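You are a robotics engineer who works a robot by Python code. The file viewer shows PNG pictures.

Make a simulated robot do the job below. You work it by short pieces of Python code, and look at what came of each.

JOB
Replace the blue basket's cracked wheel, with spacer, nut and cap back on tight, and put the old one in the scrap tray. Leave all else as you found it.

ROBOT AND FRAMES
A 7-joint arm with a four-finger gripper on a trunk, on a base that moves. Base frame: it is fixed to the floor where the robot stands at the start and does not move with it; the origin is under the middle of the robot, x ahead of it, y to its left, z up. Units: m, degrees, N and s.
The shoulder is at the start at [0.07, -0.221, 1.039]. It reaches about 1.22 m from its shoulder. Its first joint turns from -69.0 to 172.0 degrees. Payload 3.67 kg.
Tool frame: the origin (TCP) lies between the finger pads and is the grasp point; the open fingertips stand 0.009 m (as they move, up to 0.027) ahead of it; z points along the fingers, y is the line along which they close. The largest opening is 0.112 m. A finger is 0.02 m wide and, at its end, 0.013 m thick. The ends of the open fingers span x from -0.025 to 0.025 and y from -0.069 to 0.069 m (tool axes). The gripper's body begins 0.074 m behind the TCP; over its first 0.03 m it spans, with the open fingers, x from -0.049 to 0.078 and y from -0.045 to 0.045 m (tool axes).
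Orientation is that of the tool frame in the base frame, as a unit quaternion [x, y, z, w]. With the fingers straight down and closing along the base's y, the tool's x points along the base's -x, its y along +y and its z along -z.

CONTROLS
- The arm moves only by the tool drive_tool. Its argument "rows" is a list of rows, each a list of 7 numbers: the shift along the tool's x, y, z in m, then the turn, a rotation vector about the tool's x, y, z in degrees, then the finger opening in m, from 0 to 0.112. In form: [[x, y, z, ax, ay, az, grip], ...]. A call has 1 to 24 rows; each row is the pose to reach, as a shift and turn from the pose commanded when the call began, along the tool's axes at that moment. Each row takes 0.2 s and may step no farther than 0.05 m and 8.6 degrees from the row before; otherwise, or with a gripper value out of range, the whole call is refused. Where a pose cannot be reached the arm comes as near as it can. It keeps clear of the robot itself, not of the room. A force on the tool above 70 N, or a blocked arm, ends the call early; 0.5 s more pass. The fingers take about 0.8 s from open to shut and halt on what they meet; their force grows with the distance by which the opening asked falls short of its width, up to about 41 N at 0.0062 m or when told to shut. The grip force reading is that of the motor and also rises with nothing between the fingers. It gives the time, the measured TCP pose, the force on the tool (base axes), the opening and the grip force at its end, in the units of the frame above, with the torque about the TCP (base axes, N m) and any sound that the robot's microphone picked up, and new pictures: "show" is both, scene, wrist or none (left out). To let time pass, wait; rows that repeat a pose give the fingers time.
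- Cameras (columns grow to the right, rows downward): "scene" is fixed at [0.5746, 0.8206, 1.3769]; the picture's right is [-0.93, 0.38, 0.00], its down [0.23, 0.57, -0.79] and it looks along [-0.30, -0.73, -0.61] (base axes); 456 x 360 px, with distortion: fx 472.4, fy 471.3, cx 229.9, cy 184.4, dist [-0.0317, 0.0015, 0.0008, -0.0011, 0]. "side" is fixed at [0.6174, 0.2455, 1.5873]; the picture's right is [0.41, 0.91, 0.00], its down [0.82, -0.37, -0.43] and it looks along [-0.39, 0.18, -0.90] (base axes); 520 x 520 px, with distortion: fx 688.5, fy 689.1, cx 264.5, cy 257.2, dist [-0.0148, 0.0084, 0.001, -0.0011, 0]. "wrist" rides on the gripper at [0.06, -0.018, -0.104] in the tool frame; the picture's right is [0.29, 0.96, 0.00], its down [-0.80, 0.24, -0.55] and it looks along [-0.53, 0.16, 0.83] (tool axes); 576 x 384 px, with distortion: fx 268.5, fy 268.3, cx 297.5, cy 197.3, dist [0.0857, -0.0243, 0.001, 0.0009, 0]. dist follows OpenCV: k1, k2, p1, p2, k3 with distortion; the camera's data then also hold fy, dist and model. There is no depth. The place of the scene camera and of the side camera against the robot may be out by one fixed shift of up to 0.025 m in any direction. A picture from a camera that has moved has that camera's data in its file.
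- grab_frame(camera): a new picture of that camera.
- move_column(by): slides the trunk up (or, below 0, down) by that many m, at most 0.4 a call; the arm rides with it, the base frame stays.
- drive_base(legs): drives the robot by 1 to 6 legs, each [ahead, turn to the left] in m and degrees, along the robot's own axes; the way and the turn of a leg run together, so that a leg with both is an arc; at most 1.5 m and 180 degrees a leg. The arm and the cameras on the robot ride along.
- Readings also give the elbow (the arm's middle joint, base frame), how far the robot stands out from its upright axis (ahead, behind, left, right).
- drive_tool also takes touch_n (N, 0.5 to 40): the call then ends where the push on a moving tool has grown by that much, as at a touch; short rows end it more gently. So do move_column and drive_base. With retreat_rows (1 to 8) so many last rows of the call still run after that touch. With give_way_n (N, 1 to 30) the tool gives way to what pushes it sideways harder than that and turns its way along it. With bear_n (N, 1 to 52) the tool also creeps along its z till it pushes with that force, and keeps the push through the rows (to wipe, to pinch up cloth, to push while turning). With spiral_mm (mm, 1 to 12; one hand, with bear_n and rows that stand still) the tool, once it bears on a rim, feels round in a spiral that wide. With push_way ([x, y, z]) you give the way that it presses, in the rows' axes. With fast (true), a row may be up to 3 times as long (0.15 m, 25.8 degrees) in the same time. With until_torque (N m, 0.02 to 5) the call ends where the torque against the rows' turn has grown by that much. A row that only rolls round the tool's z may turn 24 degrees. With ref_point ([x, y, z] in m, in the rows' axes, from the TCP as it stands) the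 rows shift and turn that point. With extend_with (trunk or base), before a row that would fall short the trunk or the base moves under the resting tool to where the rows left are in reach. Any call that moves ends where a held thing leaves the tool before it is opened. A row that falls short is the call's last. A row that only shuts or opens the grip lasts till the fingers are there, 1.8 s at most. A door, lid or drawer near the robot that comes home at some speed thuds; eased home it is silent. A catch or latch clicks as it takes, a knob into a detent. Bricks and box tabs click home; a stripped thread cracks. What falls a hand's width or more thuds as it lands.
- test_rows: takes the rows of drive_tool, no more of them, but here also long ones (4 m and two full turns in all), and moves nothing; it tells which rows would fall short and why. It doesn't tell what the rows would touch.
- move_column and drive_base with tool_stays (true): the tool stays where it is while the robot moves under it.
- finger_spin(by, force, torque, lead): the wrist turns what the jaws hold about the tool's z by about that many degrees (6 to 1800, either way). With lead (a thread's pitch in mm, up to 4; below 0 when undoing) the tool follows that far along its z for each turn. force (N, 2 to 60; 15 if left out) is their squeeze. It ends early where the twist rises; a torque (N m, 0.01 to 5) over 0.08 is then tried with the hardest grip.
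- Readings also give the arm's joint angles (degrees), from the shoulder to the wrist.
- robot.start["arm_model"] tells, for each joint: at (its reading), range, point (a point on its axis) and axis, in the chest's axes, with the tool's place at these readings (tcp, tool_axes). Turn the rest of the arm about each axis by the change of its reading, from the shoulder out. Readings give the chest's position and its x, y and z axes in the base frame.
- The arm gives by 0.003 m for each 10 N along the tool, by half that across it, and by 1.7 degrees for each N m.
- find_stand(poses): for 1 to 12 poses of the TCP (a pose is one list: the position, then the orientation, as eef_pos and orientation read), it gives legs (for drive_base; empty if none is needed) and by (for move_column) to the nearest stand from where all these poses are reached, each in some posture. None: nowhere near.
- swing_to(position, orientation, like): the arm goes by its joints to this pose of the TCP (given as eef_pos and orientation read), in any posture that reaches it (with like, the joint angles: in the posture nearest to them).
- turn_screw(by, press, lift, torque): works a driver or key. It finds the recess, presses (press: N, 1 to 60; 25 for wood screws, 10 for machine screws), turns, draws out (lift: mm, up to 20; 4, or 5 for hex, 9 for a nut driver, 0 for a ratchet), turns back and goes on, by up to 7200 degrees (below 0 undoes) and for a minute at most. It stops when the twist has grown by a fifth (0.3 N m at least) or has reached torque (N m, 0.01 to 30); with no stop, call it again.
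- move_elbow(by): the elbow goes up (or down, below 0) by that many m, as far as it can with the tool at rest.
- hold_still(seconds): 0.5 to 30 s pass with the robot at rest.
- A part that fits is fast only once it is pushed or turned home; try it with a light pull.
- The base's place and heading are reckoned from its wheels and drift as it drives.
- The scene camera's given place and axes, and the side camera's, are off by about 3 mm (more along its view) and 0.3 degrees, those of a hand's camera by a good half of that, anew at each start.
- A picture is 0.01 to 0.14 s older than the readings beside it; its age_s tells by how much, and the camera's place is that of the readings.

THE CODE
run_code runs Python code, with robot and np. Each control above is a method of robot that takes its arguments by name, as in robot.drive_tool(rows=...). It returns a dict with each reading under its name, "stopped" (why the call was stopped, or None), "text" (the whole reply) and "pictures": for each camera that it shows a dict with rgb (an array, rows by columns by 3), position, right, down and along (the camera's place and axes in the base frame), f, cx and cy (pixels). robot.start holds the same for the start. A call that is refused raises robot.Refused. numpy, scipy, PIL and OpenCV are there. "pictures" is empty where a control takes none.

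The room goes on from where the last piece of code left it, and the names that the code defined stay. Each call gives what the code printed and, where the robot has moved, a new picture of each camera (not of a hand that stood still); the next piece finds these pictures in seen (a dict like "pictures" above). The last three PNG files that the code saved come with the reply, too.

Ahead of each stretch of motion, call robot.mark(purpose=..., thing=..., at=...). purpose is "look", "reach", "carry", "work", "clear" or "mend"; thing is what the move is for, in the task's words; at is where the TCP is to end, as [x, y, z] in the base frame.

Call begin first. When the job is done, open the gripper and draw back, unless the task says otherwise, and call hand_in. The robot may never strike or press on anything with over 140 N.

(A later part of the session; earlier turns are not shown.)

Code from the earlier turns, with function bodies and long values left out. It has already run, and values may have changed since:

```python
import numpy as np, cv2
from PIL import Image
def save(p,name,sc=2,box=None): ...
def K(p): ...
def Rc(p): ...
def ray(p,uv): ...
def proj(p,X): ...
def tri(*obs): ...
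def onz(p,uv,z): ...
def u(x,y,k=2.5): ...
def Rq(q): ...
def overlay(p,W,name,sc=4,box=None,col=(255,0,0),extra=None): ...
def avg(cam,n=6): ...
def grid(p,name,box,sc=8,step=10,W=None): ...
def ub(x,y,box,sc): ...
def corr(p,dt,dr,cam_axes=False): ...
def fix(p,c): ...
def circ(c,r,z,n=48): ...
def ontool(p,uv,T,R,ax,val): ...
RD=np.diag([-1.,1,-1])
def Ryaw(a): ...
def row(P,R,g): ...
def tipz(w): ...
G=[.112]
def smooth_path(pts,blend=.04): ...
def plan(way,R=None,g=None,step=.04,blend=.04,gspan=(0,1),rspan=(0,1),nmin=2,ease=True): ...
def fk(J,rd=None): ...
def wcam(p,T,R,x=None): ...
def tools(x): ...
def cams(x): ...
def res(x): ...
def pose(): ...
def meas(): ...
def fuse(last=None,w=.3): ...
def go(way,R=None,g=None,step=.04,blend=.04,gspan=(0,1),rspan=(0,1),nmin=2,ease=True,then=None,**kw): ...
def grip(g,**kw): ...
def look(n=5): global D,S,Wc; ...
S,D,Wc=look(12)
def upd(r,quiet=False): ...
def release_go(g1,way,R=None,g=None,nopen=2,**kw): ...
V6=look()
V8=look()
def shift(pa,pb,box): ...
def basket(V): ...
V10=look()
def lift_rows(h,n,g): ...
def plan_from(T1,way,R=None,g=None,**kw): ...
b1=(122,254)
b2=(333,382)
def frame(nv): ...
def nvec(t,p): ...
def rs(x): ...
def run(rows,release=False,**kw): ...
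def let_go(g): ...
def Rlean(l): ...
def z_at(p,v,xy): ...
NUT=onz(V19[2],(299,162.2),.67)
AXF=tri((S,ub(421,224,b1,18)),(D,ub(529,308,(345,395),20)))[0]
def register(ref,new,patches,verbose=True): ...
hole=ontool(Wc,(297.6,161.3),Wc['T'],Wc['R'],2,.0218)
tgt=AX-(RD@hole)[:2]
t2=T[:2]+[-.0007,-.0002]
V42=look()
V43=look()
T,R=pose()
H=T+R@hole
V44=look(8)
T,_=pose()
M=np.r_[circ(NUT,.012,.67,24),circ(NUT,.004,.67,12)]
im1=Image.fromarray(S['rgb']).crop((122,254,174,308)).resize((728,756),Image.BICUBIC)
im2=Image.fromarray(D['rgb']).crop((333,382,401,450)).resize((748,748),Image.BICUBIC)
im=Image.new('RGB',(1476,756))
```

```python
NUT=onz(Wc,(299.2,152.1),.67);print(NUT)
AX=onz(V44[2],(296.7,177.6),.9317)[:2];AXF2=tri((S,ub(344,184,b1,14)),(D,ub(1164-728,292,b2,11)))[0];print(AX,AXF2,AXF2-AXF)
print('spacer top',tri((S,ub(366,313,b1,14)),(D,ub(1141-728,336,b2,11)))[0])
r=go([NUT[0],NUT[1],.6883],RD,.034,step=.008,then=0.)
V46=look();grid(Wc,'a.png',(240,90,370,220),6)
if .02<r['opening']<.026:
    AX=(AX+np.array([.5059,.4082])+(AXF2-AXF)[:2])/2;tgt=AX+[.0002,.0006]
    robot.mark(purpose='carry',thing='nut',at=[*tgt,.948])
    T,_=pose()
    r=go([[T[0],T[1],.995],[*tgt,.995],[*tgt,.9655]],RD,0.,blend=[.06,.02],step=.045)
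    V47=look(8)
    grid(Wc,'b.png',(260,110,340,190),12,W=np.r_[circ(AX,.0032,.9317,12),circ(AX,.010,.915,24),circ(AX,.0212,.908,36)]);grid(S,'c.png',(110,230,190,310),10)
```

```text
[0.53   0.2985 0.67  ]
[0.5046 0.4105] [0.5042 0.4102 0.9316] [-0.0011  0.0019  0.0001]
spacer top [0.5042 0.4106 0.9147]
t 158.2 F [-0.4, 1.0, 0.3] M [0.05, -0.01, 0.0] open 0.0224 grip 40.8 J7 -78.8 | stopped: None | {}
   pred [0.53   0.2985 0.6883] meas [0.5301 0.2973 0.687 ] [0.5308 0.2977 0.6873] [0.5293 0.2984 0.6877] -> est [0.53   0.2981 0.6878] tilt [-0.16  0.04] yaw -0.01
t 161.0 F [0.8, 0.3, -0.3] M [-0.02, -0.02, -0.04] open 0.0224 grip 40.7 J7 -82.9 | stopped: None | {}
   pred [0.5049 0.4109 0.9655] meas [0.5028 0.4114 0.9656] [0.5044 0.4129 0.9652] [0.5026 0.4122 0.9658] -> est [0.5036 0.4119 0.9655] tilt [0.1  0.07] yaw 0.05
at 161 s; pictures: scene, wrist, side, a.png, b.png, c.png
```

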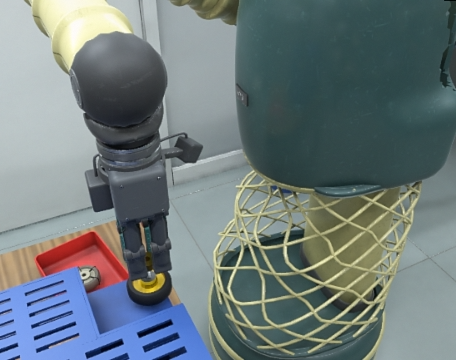

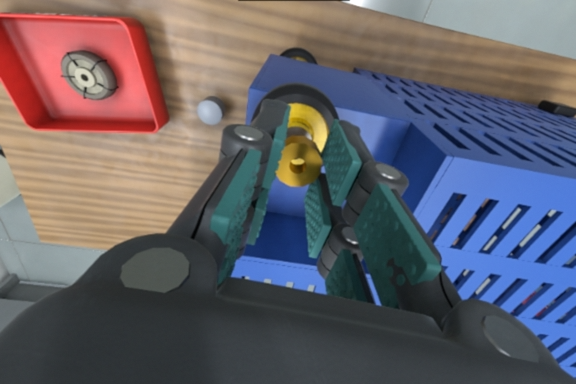

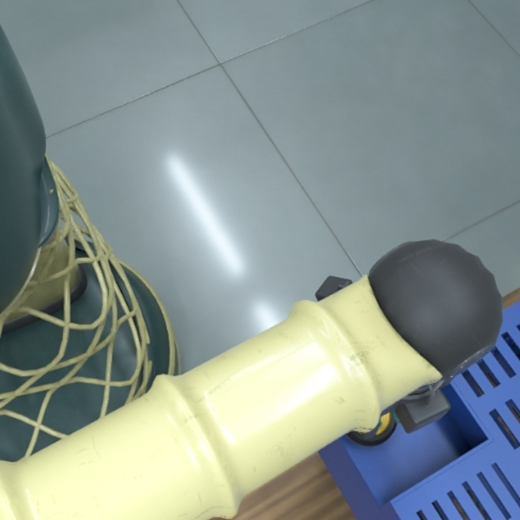

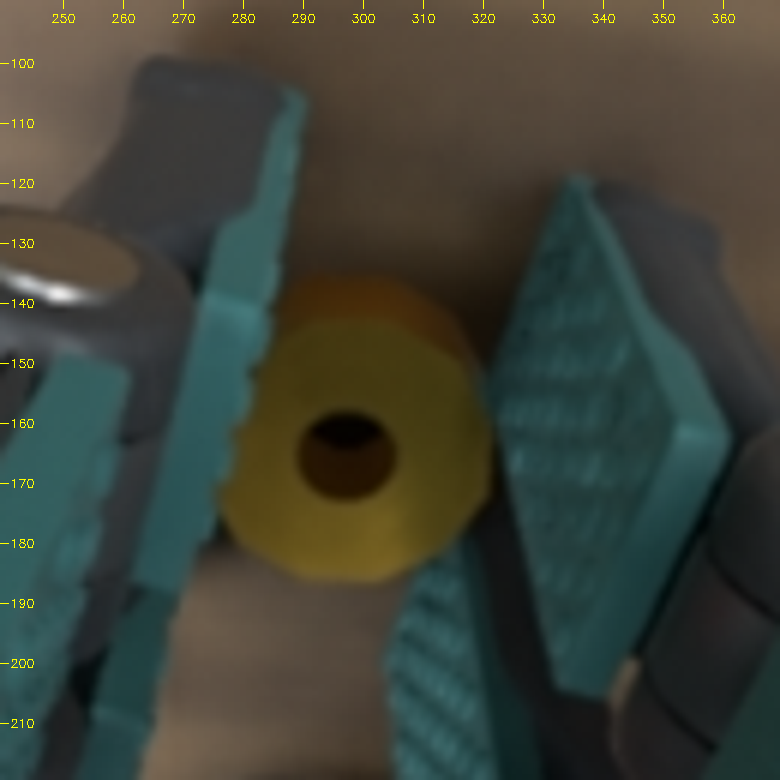

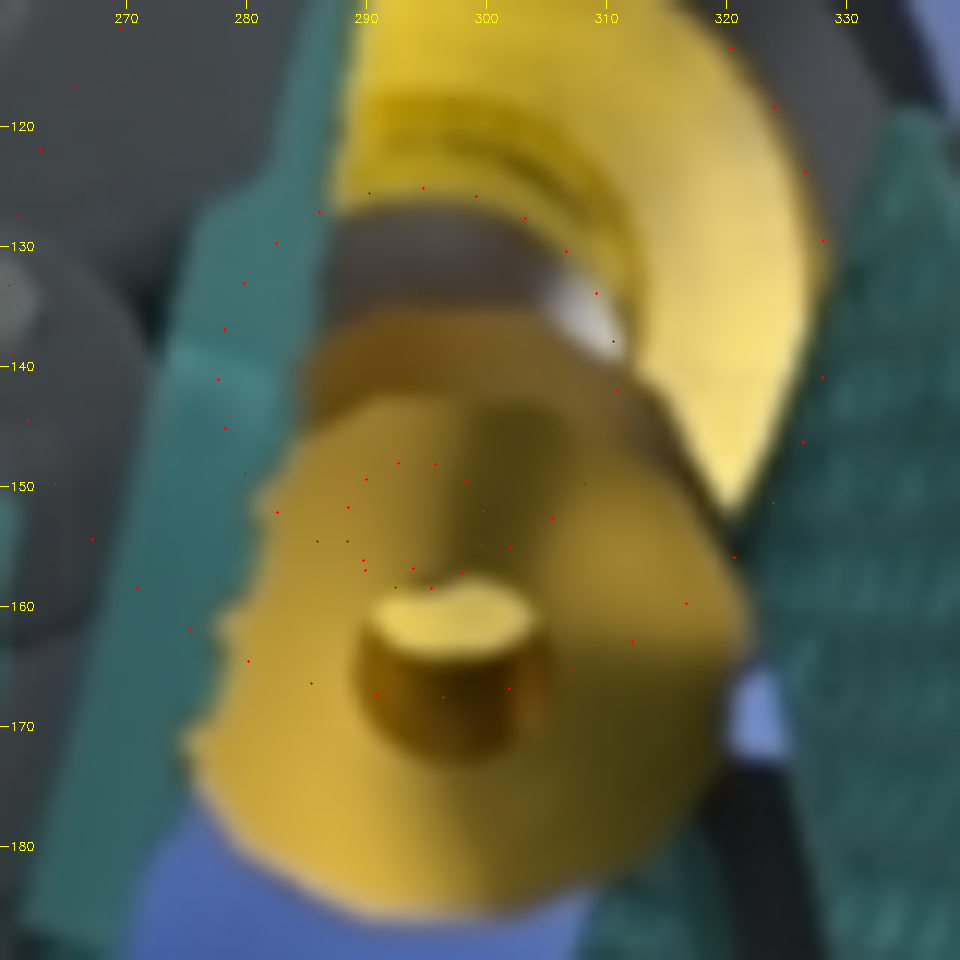

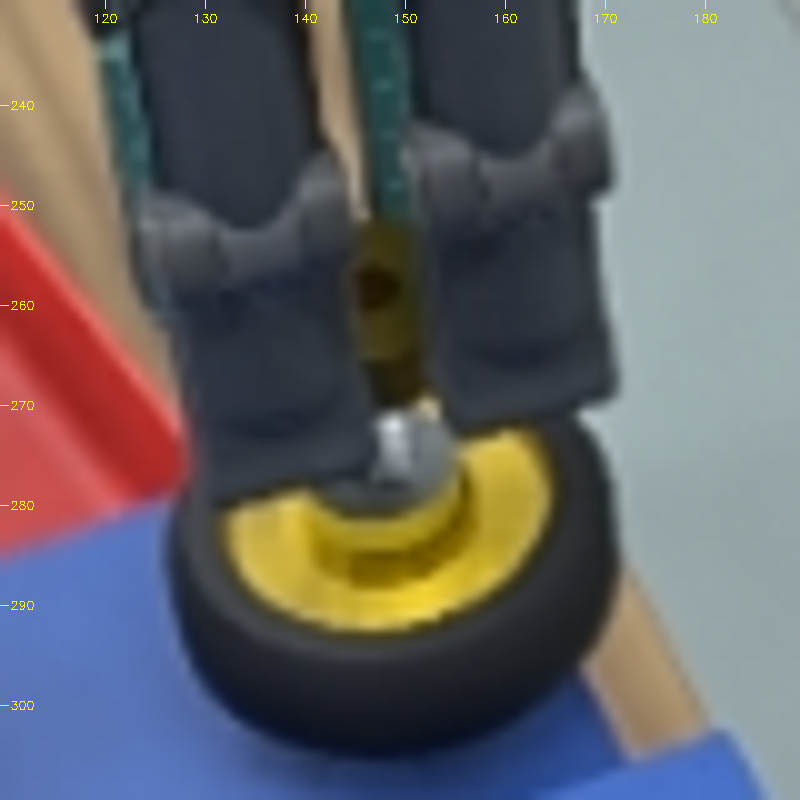

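```python
hole=ontool(Wc,(297.3,165.5),Wc['T'],Wc['R'],2,.0178);print(hole)
ax44=onz(V44[2],(296.7,177.6),.9317)[:2];sp44=np.mean([onz(V44[2],q,.915) for q in((277.7,161.5),(317.3,160.5))],0)[:2];print('spacer off axle',sp44-ax44)
e44=onz(V44[2],(297.5,143.0),.915)[:2];e47=onz(Wc,(295.2,126.1),.915)[:2];print(e47-e44)
AXn=ax44+(e47-e44);tgt=AXn-(RD@hole)[:2];print(tgt)
r=go([*tgt,.9612],RD,0.,nmin=2,ease=False)
V48=look(8);T,R=pose();H=T+R@hole
grid(Wc,'b.png',(270,115,335,185),14,W=np.r_[circ(H,.0032,.9317,16),circ(H[:2]+sp44-ax44,.010,.915,24)])
```

```text
[ 0.0002 -0.0002  0.0178]
spacer off axle [-0.0005  0.0002]
[0.0006 0.0002]
[0.5054 0.4109]
t 161.7 F [-0.3, -0.3, -0.5] M [0.01, 0.01, 0.01] open 0.0224 grip 40.9 J7 -83.1 | stopped: None | {}
   pred [0.5054 0.4109 0.9612] meas [0.5076 0.4092 0.9619] [0.5064 0.41   0.9603] [0.5056 0.4094 0.9609] -> est [0.506  0.4102 0.9611] tilt [0.04 0.05] yaw 0.04
at 162 s; pictures: scene, wrist, side, b.png
```

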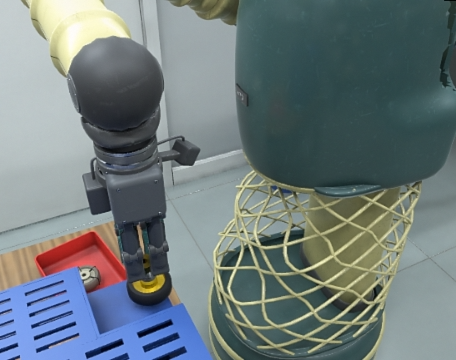

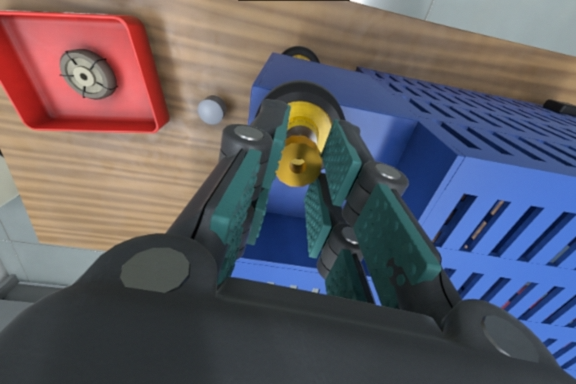

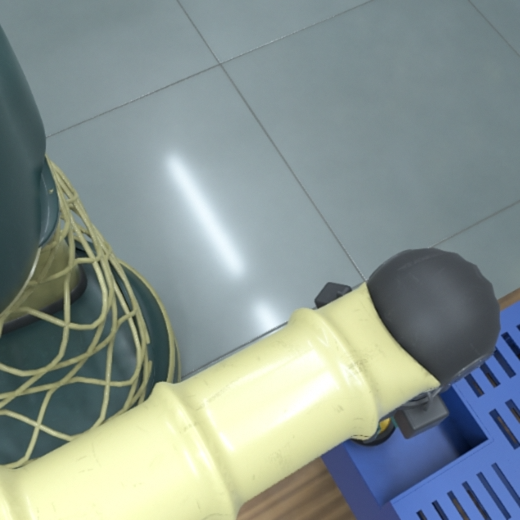

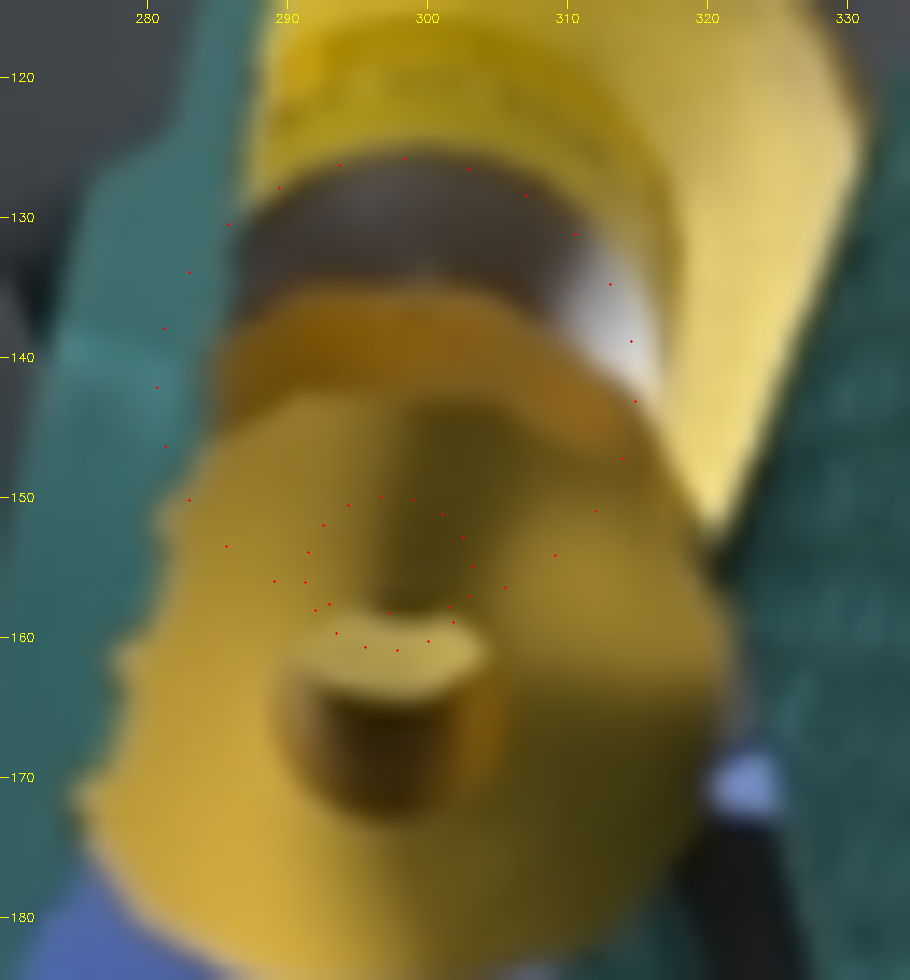

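```python
T,R=pose();t2=T[:2]+[-.0006,.0003]
r=go([[*t2,T[2]-.001],[*t2,.944]],RD,0.,step=.002,ease=False,blend=.0003,touch_n=6,give_way_n=2)
V49=look();basket(V49);T,R=pose();H=T+R@hole
grid(Wc,'b.png',(270,115,335,190),13,W=np.r_[circ(H,.0032,.9317,16),circ(H[:2]+sp44-ax44,.010,.915,24)]);grid(S,'c.png',(120,245,180,305),12)
```

```text
t 163.8 F [-0.3, 0.5, 1.3] M [-0.02, 0.04, 0.01] open 0.0224 grip 40.8 J7 -82.7 | stopped: stopped in row 8: the force on the tool changed by as much as was asked; the commanded pose now lies on the row's line, as far along as the tool got | {}
   pred None meas [0.5044 0.4092 0.9495] [0.5045 0.41   0.9483] [0.504  0.4103 0.9494] -> est [0.5043 0.4099 0.9491] tilt [ 0. -0.] yaw 0.04
basket at [0.5077 0.5207] moved [ 0.0036 -0.0021] 0.987
basket at [0.6167 0.4529] moved [ 0.0045 -0.0009] 0.977
at 164 s; pictures: scene, wrist, side, b.png, c.png
```

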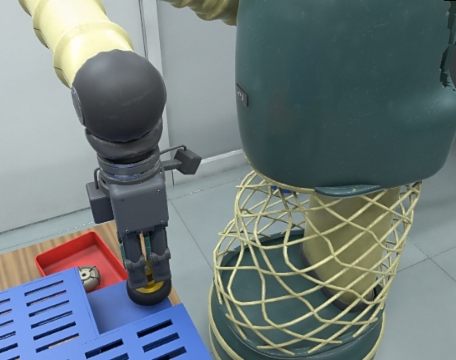

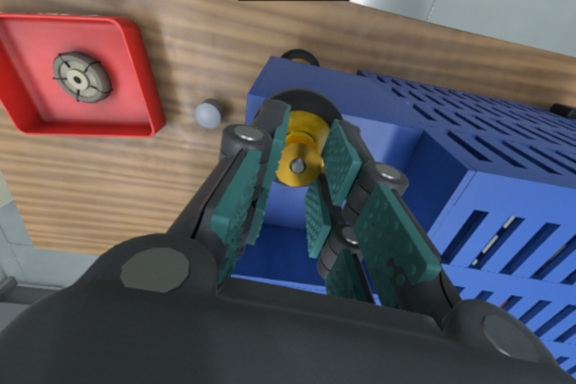

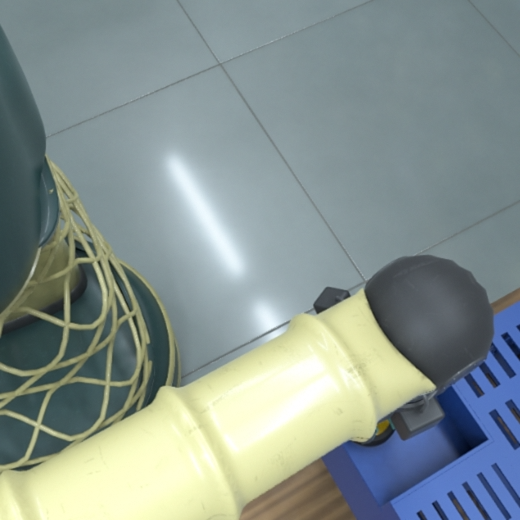

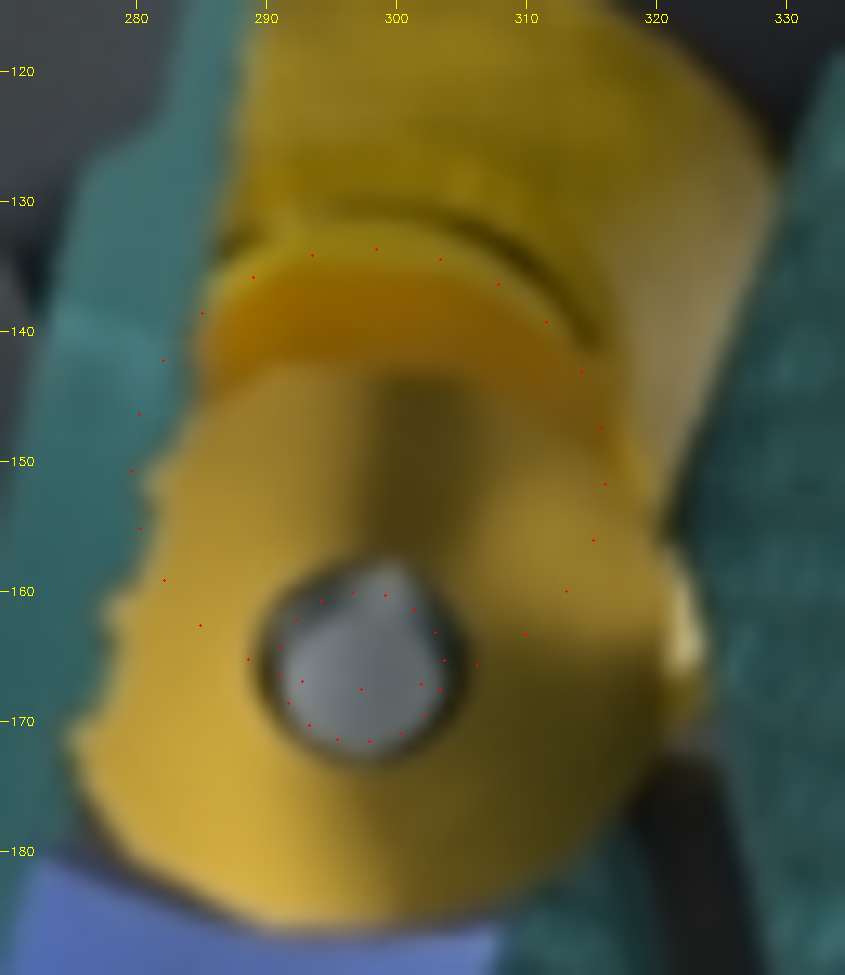

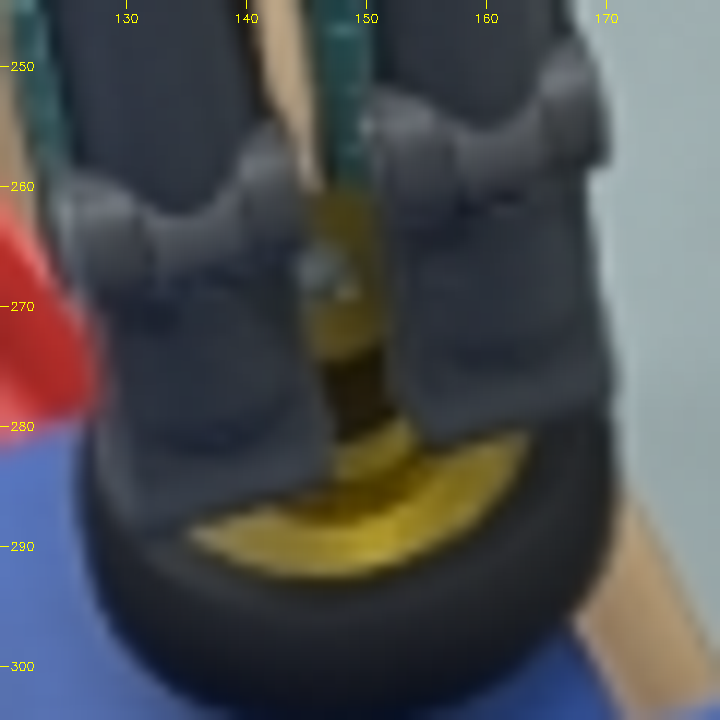

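```python
T,R=pose()
robot.mark(purpose='work',thing='nut',at=[T[0],T[1],.943])
r=robot.finger_spin(by=1800,force=15,torque=0.4,lead=1.25);upd(r);fuse();G[0]=r['opening'] if r['grasp_force']<3 else 0.
V50=look(8);basket(V50)
grid(Wc,'b.png',(240,90,370,220),7);grid(S,'c.png',(115,240,195,320),10)
```

```text
t 231.0 F [-0.3, -0.4, -1.0] M [0.0, 0.01, 0.0] open 0.0341 grip 0.0 J7 -146.1 | stopped: the twist at the wrist rose to the torque asked for | {'mean force': [-0.35, -0.06, 0.09], 'fingers rolled': 1431.0, 'strokes': 12}
   pred None meas [0.5039 0.4097 0.9442] [0.5058 0.4106 0.9434] [0.5038 0.4103 0.9435] -> est [0.5045 0.4102 0.9437] tilt [0.5 0. ] yaw 66.93
basket at [0.5077 0.5207] moved [ 0.0031 -0.0019] 0.987
basket at [0.6167 0.4529] moved [ 0.0036 -0.0009] 0.979
at 231 s; pictures: scene, wrist, side, b.png, c.png
```

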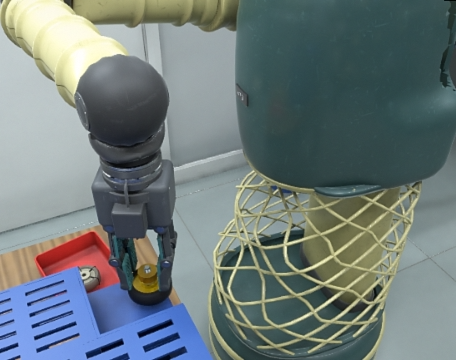

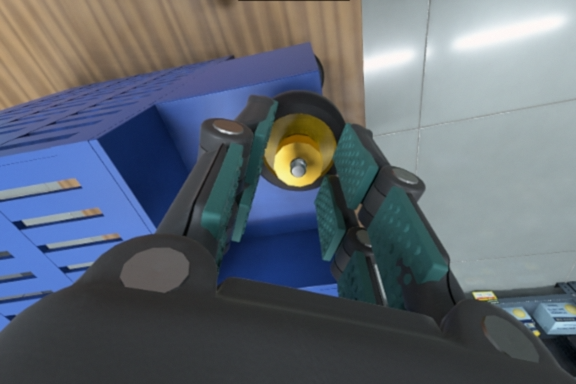

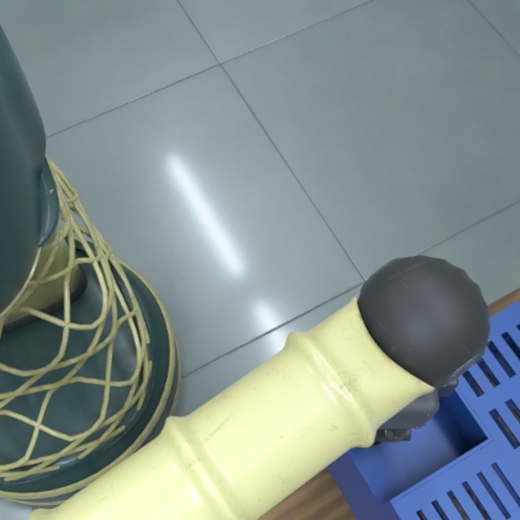

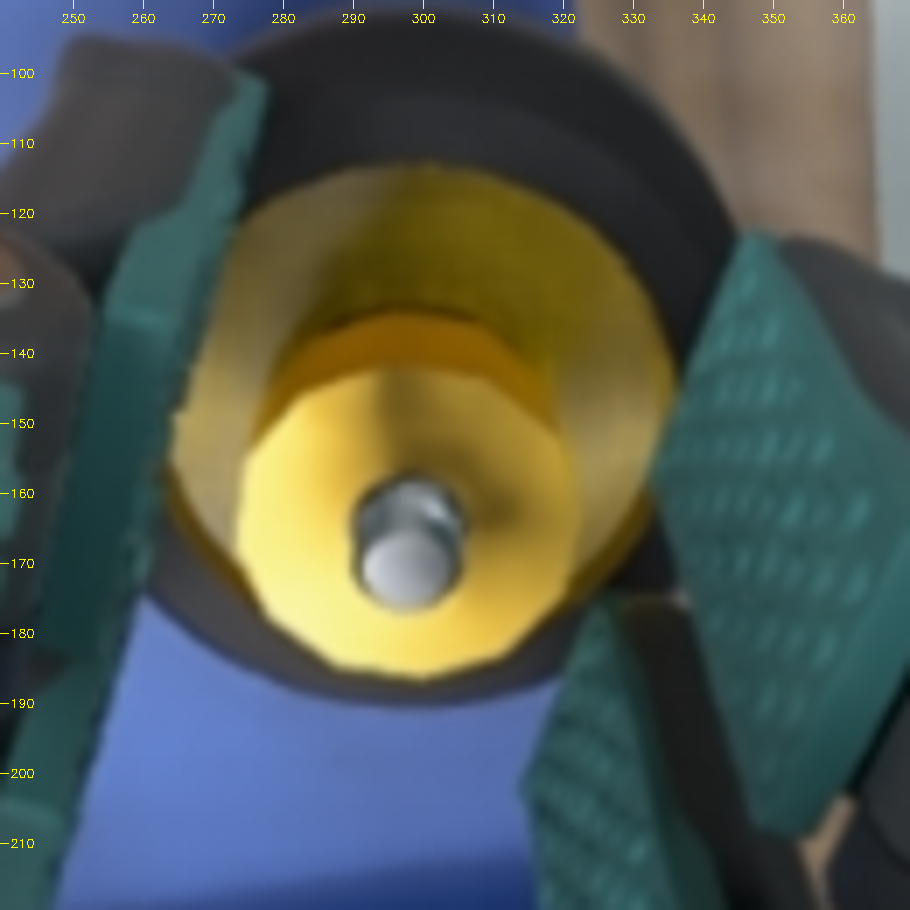

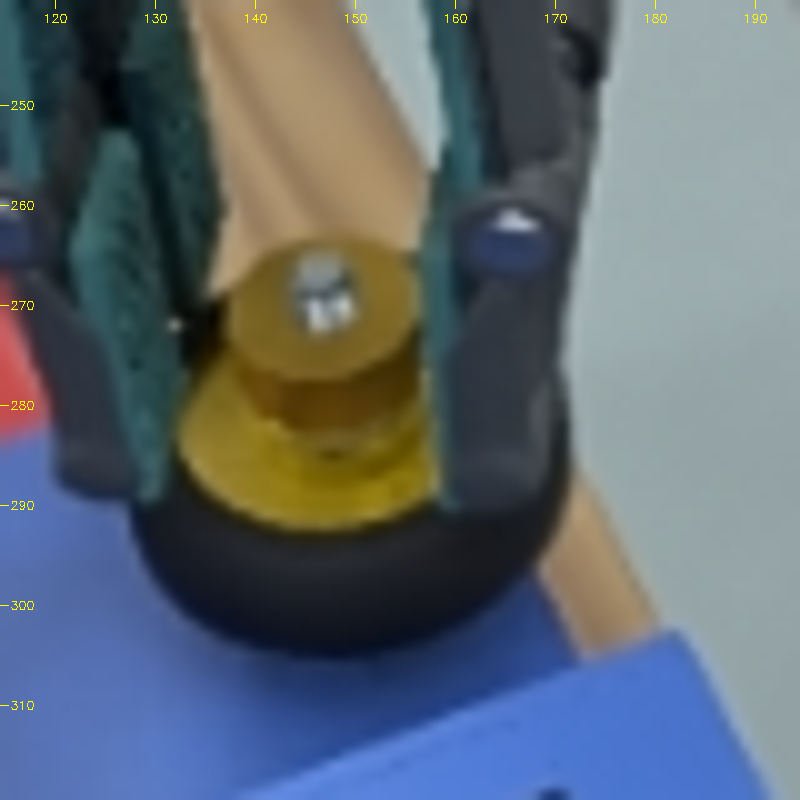

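```python
CAP=onz(V6[2],(297.9,174.6),.6855);print(CAP)
T,R=pose()
robot.mark(purpose='reach',thing='cap',at=[CAP[0],CAP[1],.693])
r=go([[T[0],T[1],1.0],[CAP[0],CAP[1],1.0],[CAP[0],CAP[1],.72]],RD,.050,blend=[.025,.06],step=.045,gspan=(.2,.6),rspan=(.05,.55))
V51=look(10);M=np.r_[circ(CAP,.017,.6855,36),circ(CAP,.017,.66,36)];grid(Wc,'a.png',(240,90,370,220),7,W=M)
grid(S,'b.png',(129,256,169,296),22,5);grid(D,'c.png',(348,388,394,434),20,5)
```

```text
[0.5891 0.3076 0.6855]
t 235.3 F [0.1, 0.1, 0.2] M [0.0, 0.01, 0.01] open 0.0514 grip 0.0 J7 -85.6 | stopped: None | {}
   pred [0.5891 0.3076 0.72  ] meas [0.5893 0.3083 0.7208] [0.5904 0.3086 0.7184] [0.59   0.3088 0.7208] -> est [0.5898 0.3084 0.72  ] tilt [0.09 0.24] yaw -0.07
at 235 s; pictures: scene, wrist, side, a.png, b.png, c.png
```

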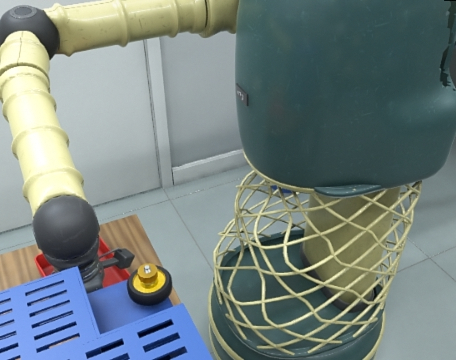

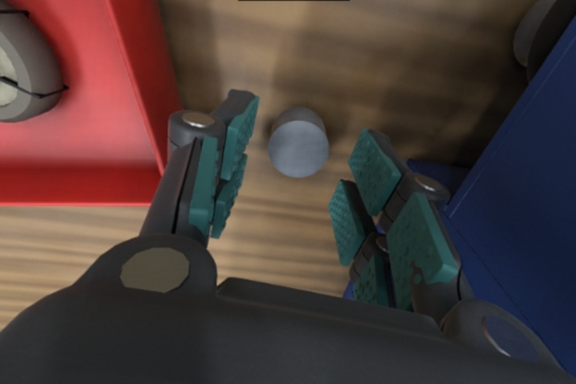

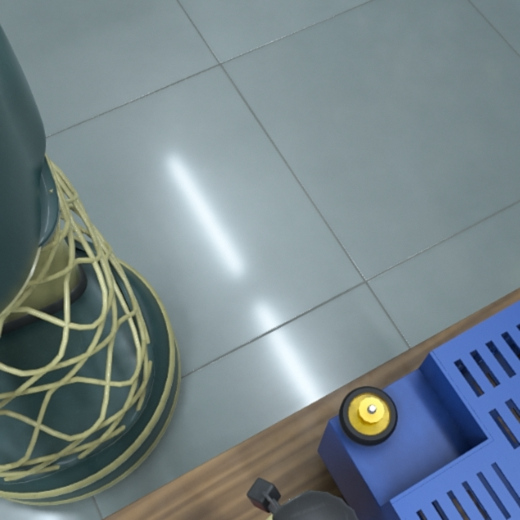

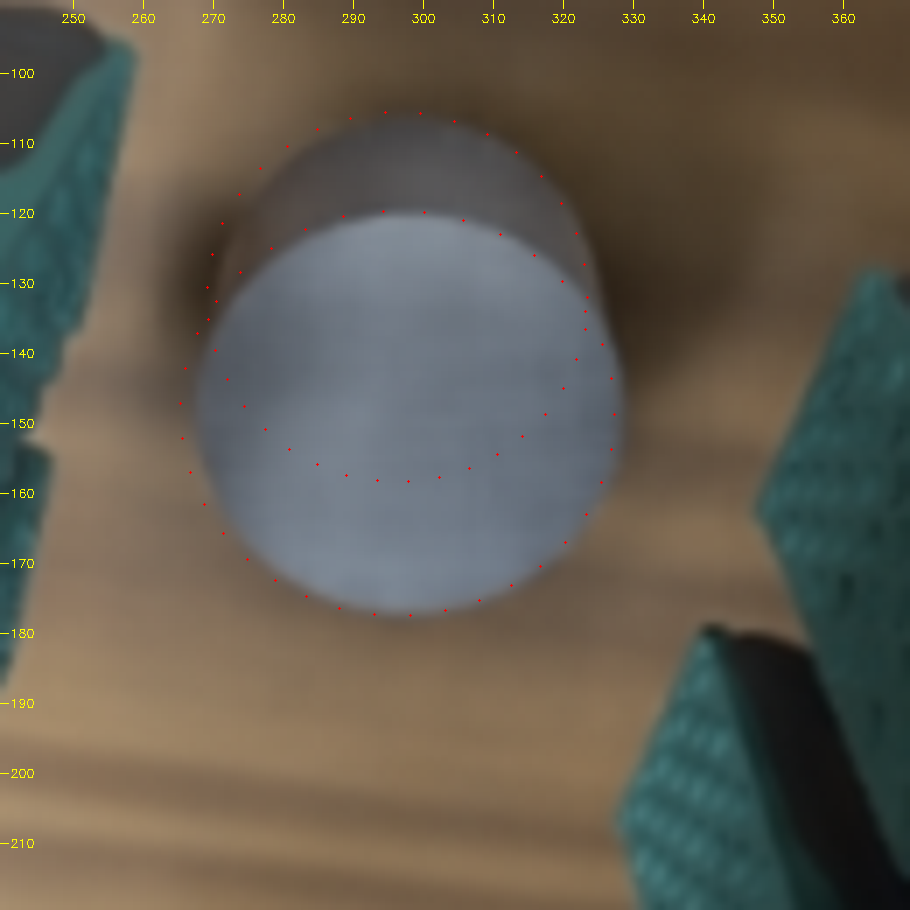

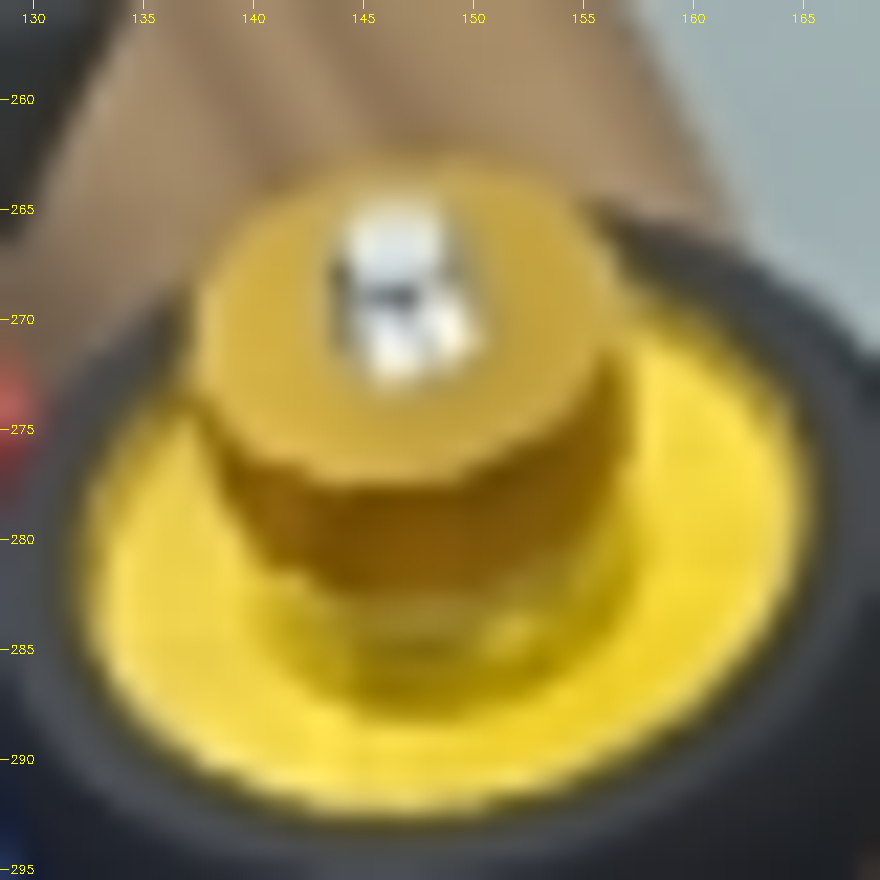

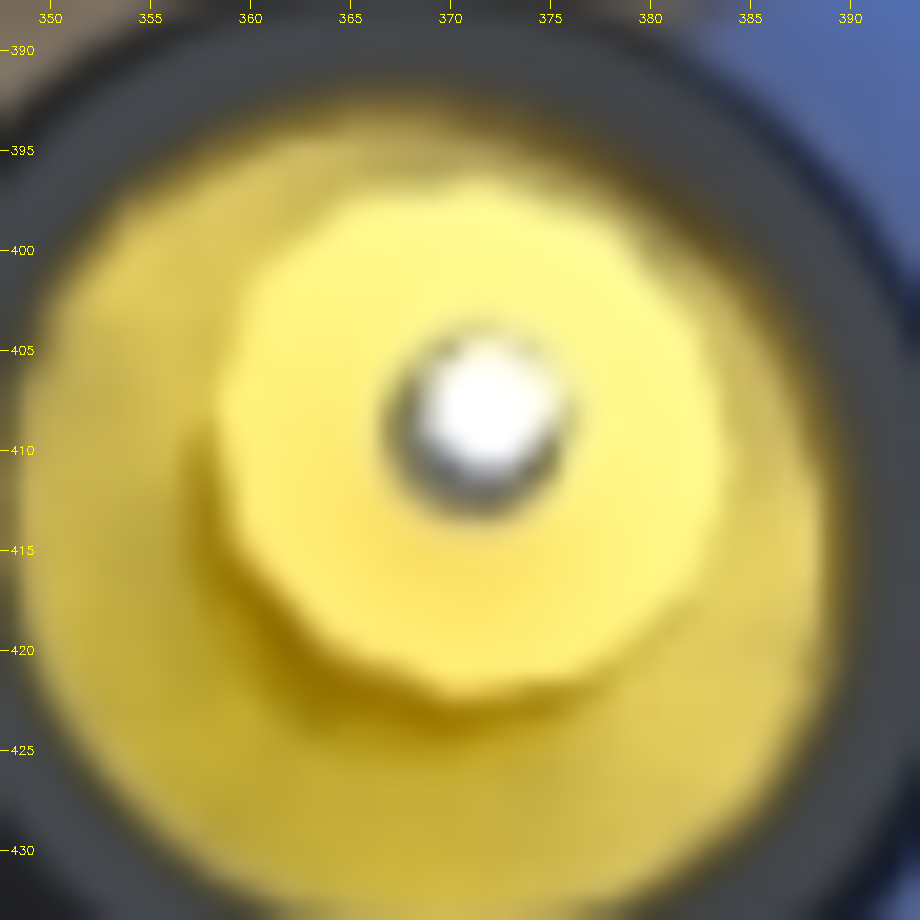

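```python
def standout(p,vs,top,z=.9253):
    P=np.array([onz(p,ub(a,b,(240,90),7),z) for a,b in vs]);c=P.mean(0)
    o,d=ray(p,top);t=((c[:2]-o[:2])@d[:2])/(d[:2]@d[:2]);return (o+t*d)[2]-z,np.linalg.norm((o+t*d-c)[:2]),np.linalg.norm(P-c,axis=1).mean(),c
def topedge(p,g):
    # far edge of the axle's end face against the nut, and the near edge of the bore
    im=p['rgb'].astype(np.float32);y=im[...,0]-im[...,2];y=y/(im.sum(2)+1)
    vs=np.arange(g[1]-20,g[1]+12,.05,dtype=np.float32);pr=np.mean([cv2.remap(y,np.full_like(vs,g[0]+k)[None],vs[None],cv2.INTER_LINEAR)[0] for k in(-1,0,1)],0)
    i=np.where(pr<(pr[:60].mean()+pr[-40:].mean())/4)[0];return vs[i[0]],vs[i[-1]]
v8=[(349,406),(443,403),(524,441),(572,513),(570,598),(526,670),(456,710),(363,714),(283,679),(231,612),(223,532),(265,455)]
v50=[(393,365),(484,378),(553,433),(582,512),(566,593),(508,655),(423,680),(333,665),(265,612),(237,535),(250,452),(307,390)]
print(standout(V8[2],v8,ub(399,608,(240,90),7)));print(standout(V50[2],v50,ub(406,572,(240,90),7)))
print(topedge(V8[2],(296.7,176.4)),topedge(V10[2],(296.4,171.5)),topedge(V50[2],(297.7,171.2)))
im=Image.new('RGB',(1400,800))
im.paste(Image.fromarray(V8[2]['rgb']).crop((279,152,314,192)).resize((700,800),Image.BICUBIC),(0,0));im.paste(Image.fromarray(V50[2]['rgb']).crop((280,147,315,187)).resize((700,800),Image.BICUBIC),(700,0));im.save('a.png')
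```

```text
(np.float64(0.006188598132218948), np.float64(8.718325865320668e-05), np.float64(0.012788543569233528), array([0.5005, 0.4117, 0.9253]))
(np.float64(0.00677946317193312), np.float64(0.00011819100148915908), np.float64(0.012588545648905533), array([0.5045, 0.4099, 0.9253]))
(np.float32(162.25035), np.float32(182.35158)) (np.float32(160.20053), np.float32(177.35158)) (np.float32(157.8004), np.float32(177.25159))
at 235 s; pictures: a.png
```

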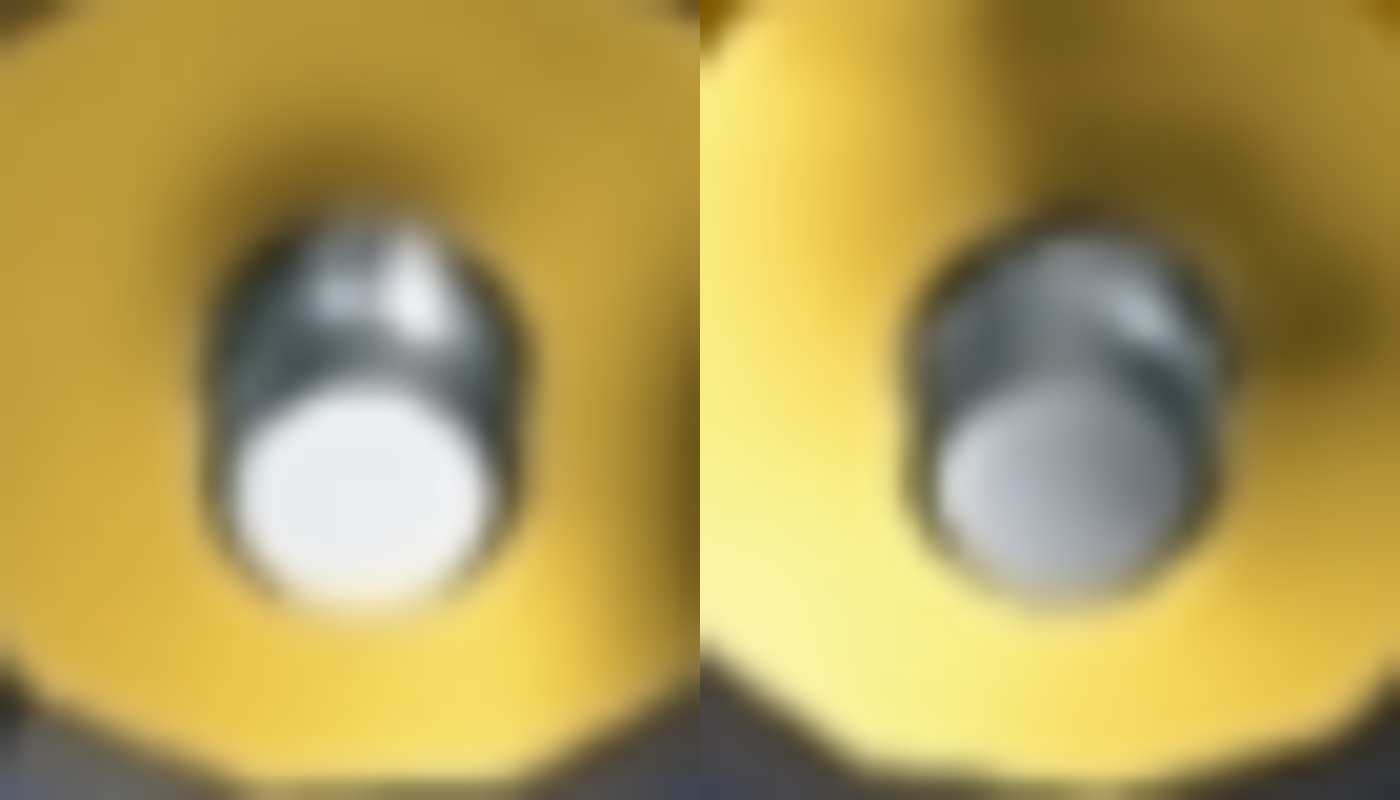

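```python
CAP=np.mean([onz(Wc,q,.6855) for q in((298.4,120.2),(298.2,177.3))],0);print(CAP)
AXF3=tri((S,ub(395,246,(129,256),22)),(D,ub(490,408,(348,388),20)))[0];print(AXF3,AXF3-AXF2)
AX=np.array([.5047,.4103])+(AXF3-AXF2)[:2];print(AX)
r=go([CAP[0],CAP[1],.6945],RD,.044,step=.012,then=.0275)
V52=look();grid(Wc,'a.png',(240,90,370,220),6)
if .029<r['opening']<.035:
    tgt=AX+[.0004,.0002]
    robot.mark(purpose='carry',thing='cap',at=[*tgt,.942])
    T,_=pose()
    r=go([[T[0],T[1],1.005],[*tgt,1.005],[*tgt,.973]],RD,.0275,blend=[.06,.025],step=.045)
    V53=look(8)
    grid(Wc,'b.png',(240,70,370,220),7,W=np.r_[circ(AX,.0255,.908,36),circ(AX,.0115,.905,24),circ(AX,.0212,.908,36)]);grid(S,'c.png',(110,230,190,310),10)
```

```text
[0.5889 0.3087 0.6855]
[0.5038 0.4102 0.9313] [-0.0003 -0.     -0.0002]
[0.5044 0.4103]
t 237.0 F [0.0, 0.2, 1.1] M [0.01, -0.01, 0.01] open 0.0318 grip 23.9 J7 -85.7 | stopped: None | {}
   pred [0.5889 0.3087 0.6945] meas [0.5883 0.3074 0.6939] [0.5888 0.308  0.694 ] [0.5885 0.3091 0.6951] -> est [0.5887 0.3084 0.6944] tilt [-0.1  -0.13] yaw 0.0
t 240.1 F [-0.9, -0.5, 0.7] M [0.02, -0.03, 0.01] open 0.0318 grip 23.7 J7 -81.0 | stopped: None | {}
   pred [0.5048 0.4105 0.973 ] meas [0.5031 0.4098 0.9747] [0.5046 0.4108 0.973 ] [0.5038 0.4116 0.9756] -> est [0.504  0.4107 0.9741] tilt [-0.01 -0.09] yaw -0.02
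at 240 s; pictures: scene, wrist, side, a.png, b.png, c.png
```

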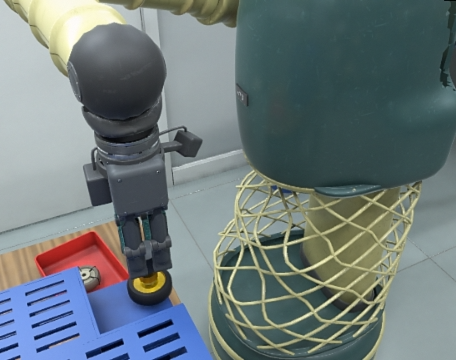

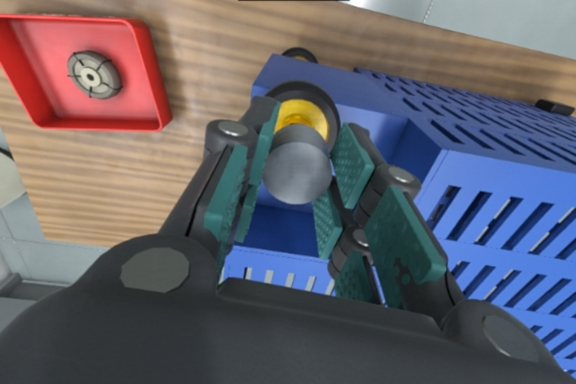

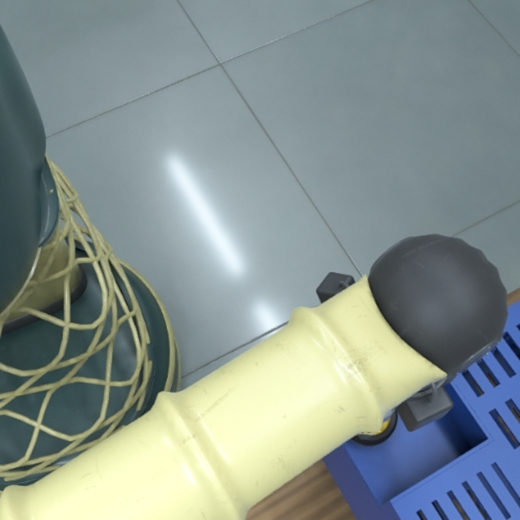

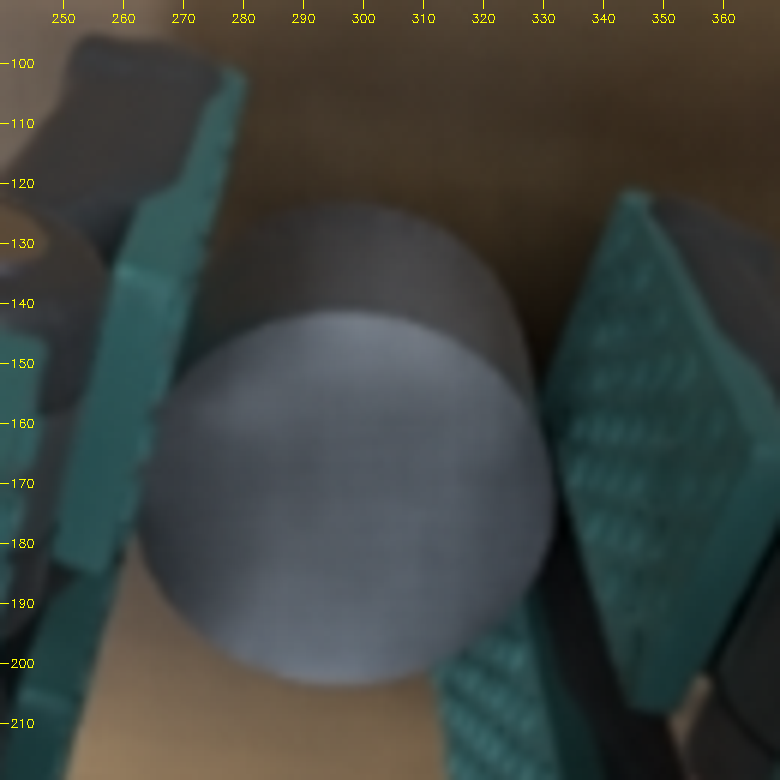

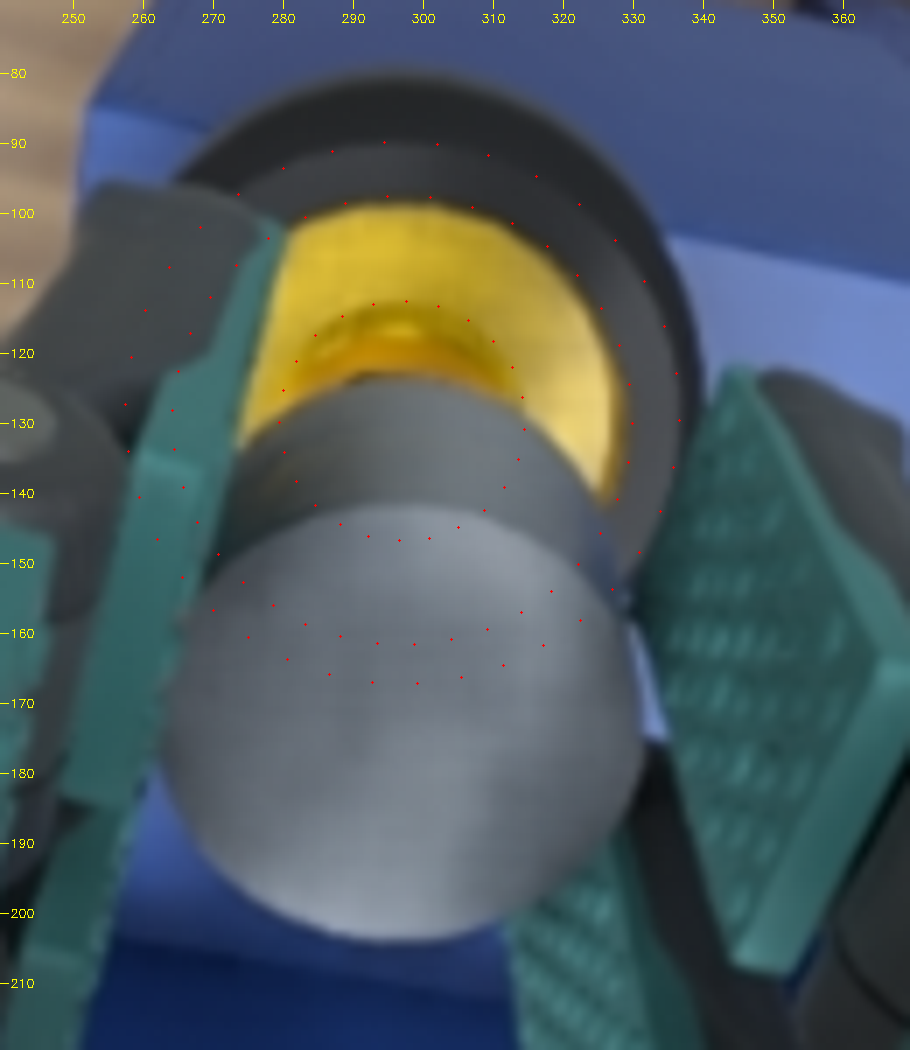

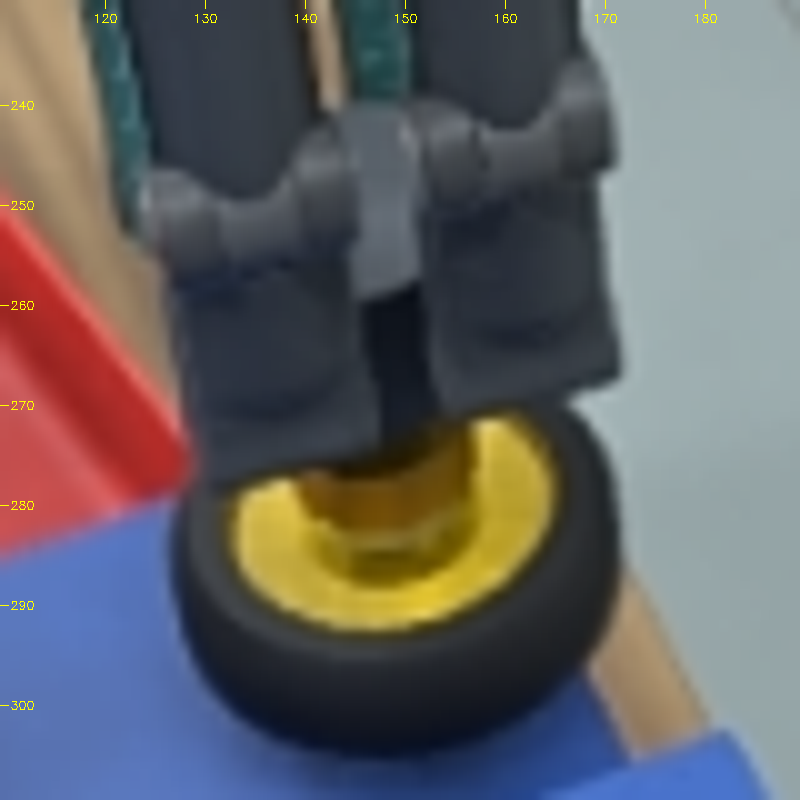

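```python
capt=np.mean([ontool(Wc,q,Wc['T'],Wc['R'],2,.009) for q in((297.1,141.6),(297.0,204.0))],0);print(capt)
tgt=AX-(RD@capt)[:2]+[.0002,-.0003];print(tgt)
r=go([[*tgt,.968],[*tgt,.938]],RD,.0275,step=.003,ease=False,blend=.001,touch_n=6,give_way_n=3)
V54=look();basket(V54)
M=np.r_[circ(AX,.017,.9336,36),circ(AX,.0212,.908,36)]
grid(Wc,'b.png',(240,80,370,220),7,W=M);grid(S,'c.png',(110,235,190,315),10,W=M)
```

```text
[-0.0004 -0.0002  0.009 ]
[0.5041 0.4102]
t 243.0 F [-0.7, -0.4, 0.9] M [0.05, 0.02, -0.01] open 0.0318 grip 23.0 J7 -80.4 | stopped: stopped in row 13: the force on the tool changed by as much as was asked; the commanded pose now lies on the row's line, as far along as the tool got | {}
   pred None meas [0.505  0.4098 0.9463] [0.5049 0.4101 0.9456] [0.504  0.411  0.9473] -> est [0.5047 0.4103 0.9464] tilt [ 0.01 -0.09] yaw -0.08
basket at [0.5077 0.5207] moved [ 0.0031 -0.0019] 0.987
basket at [0.6167 0.4529] moved [ 0.0036 -0.0009] 0.979
at 243 s; pictures: scene, wrist, side, b.png, c.png
```

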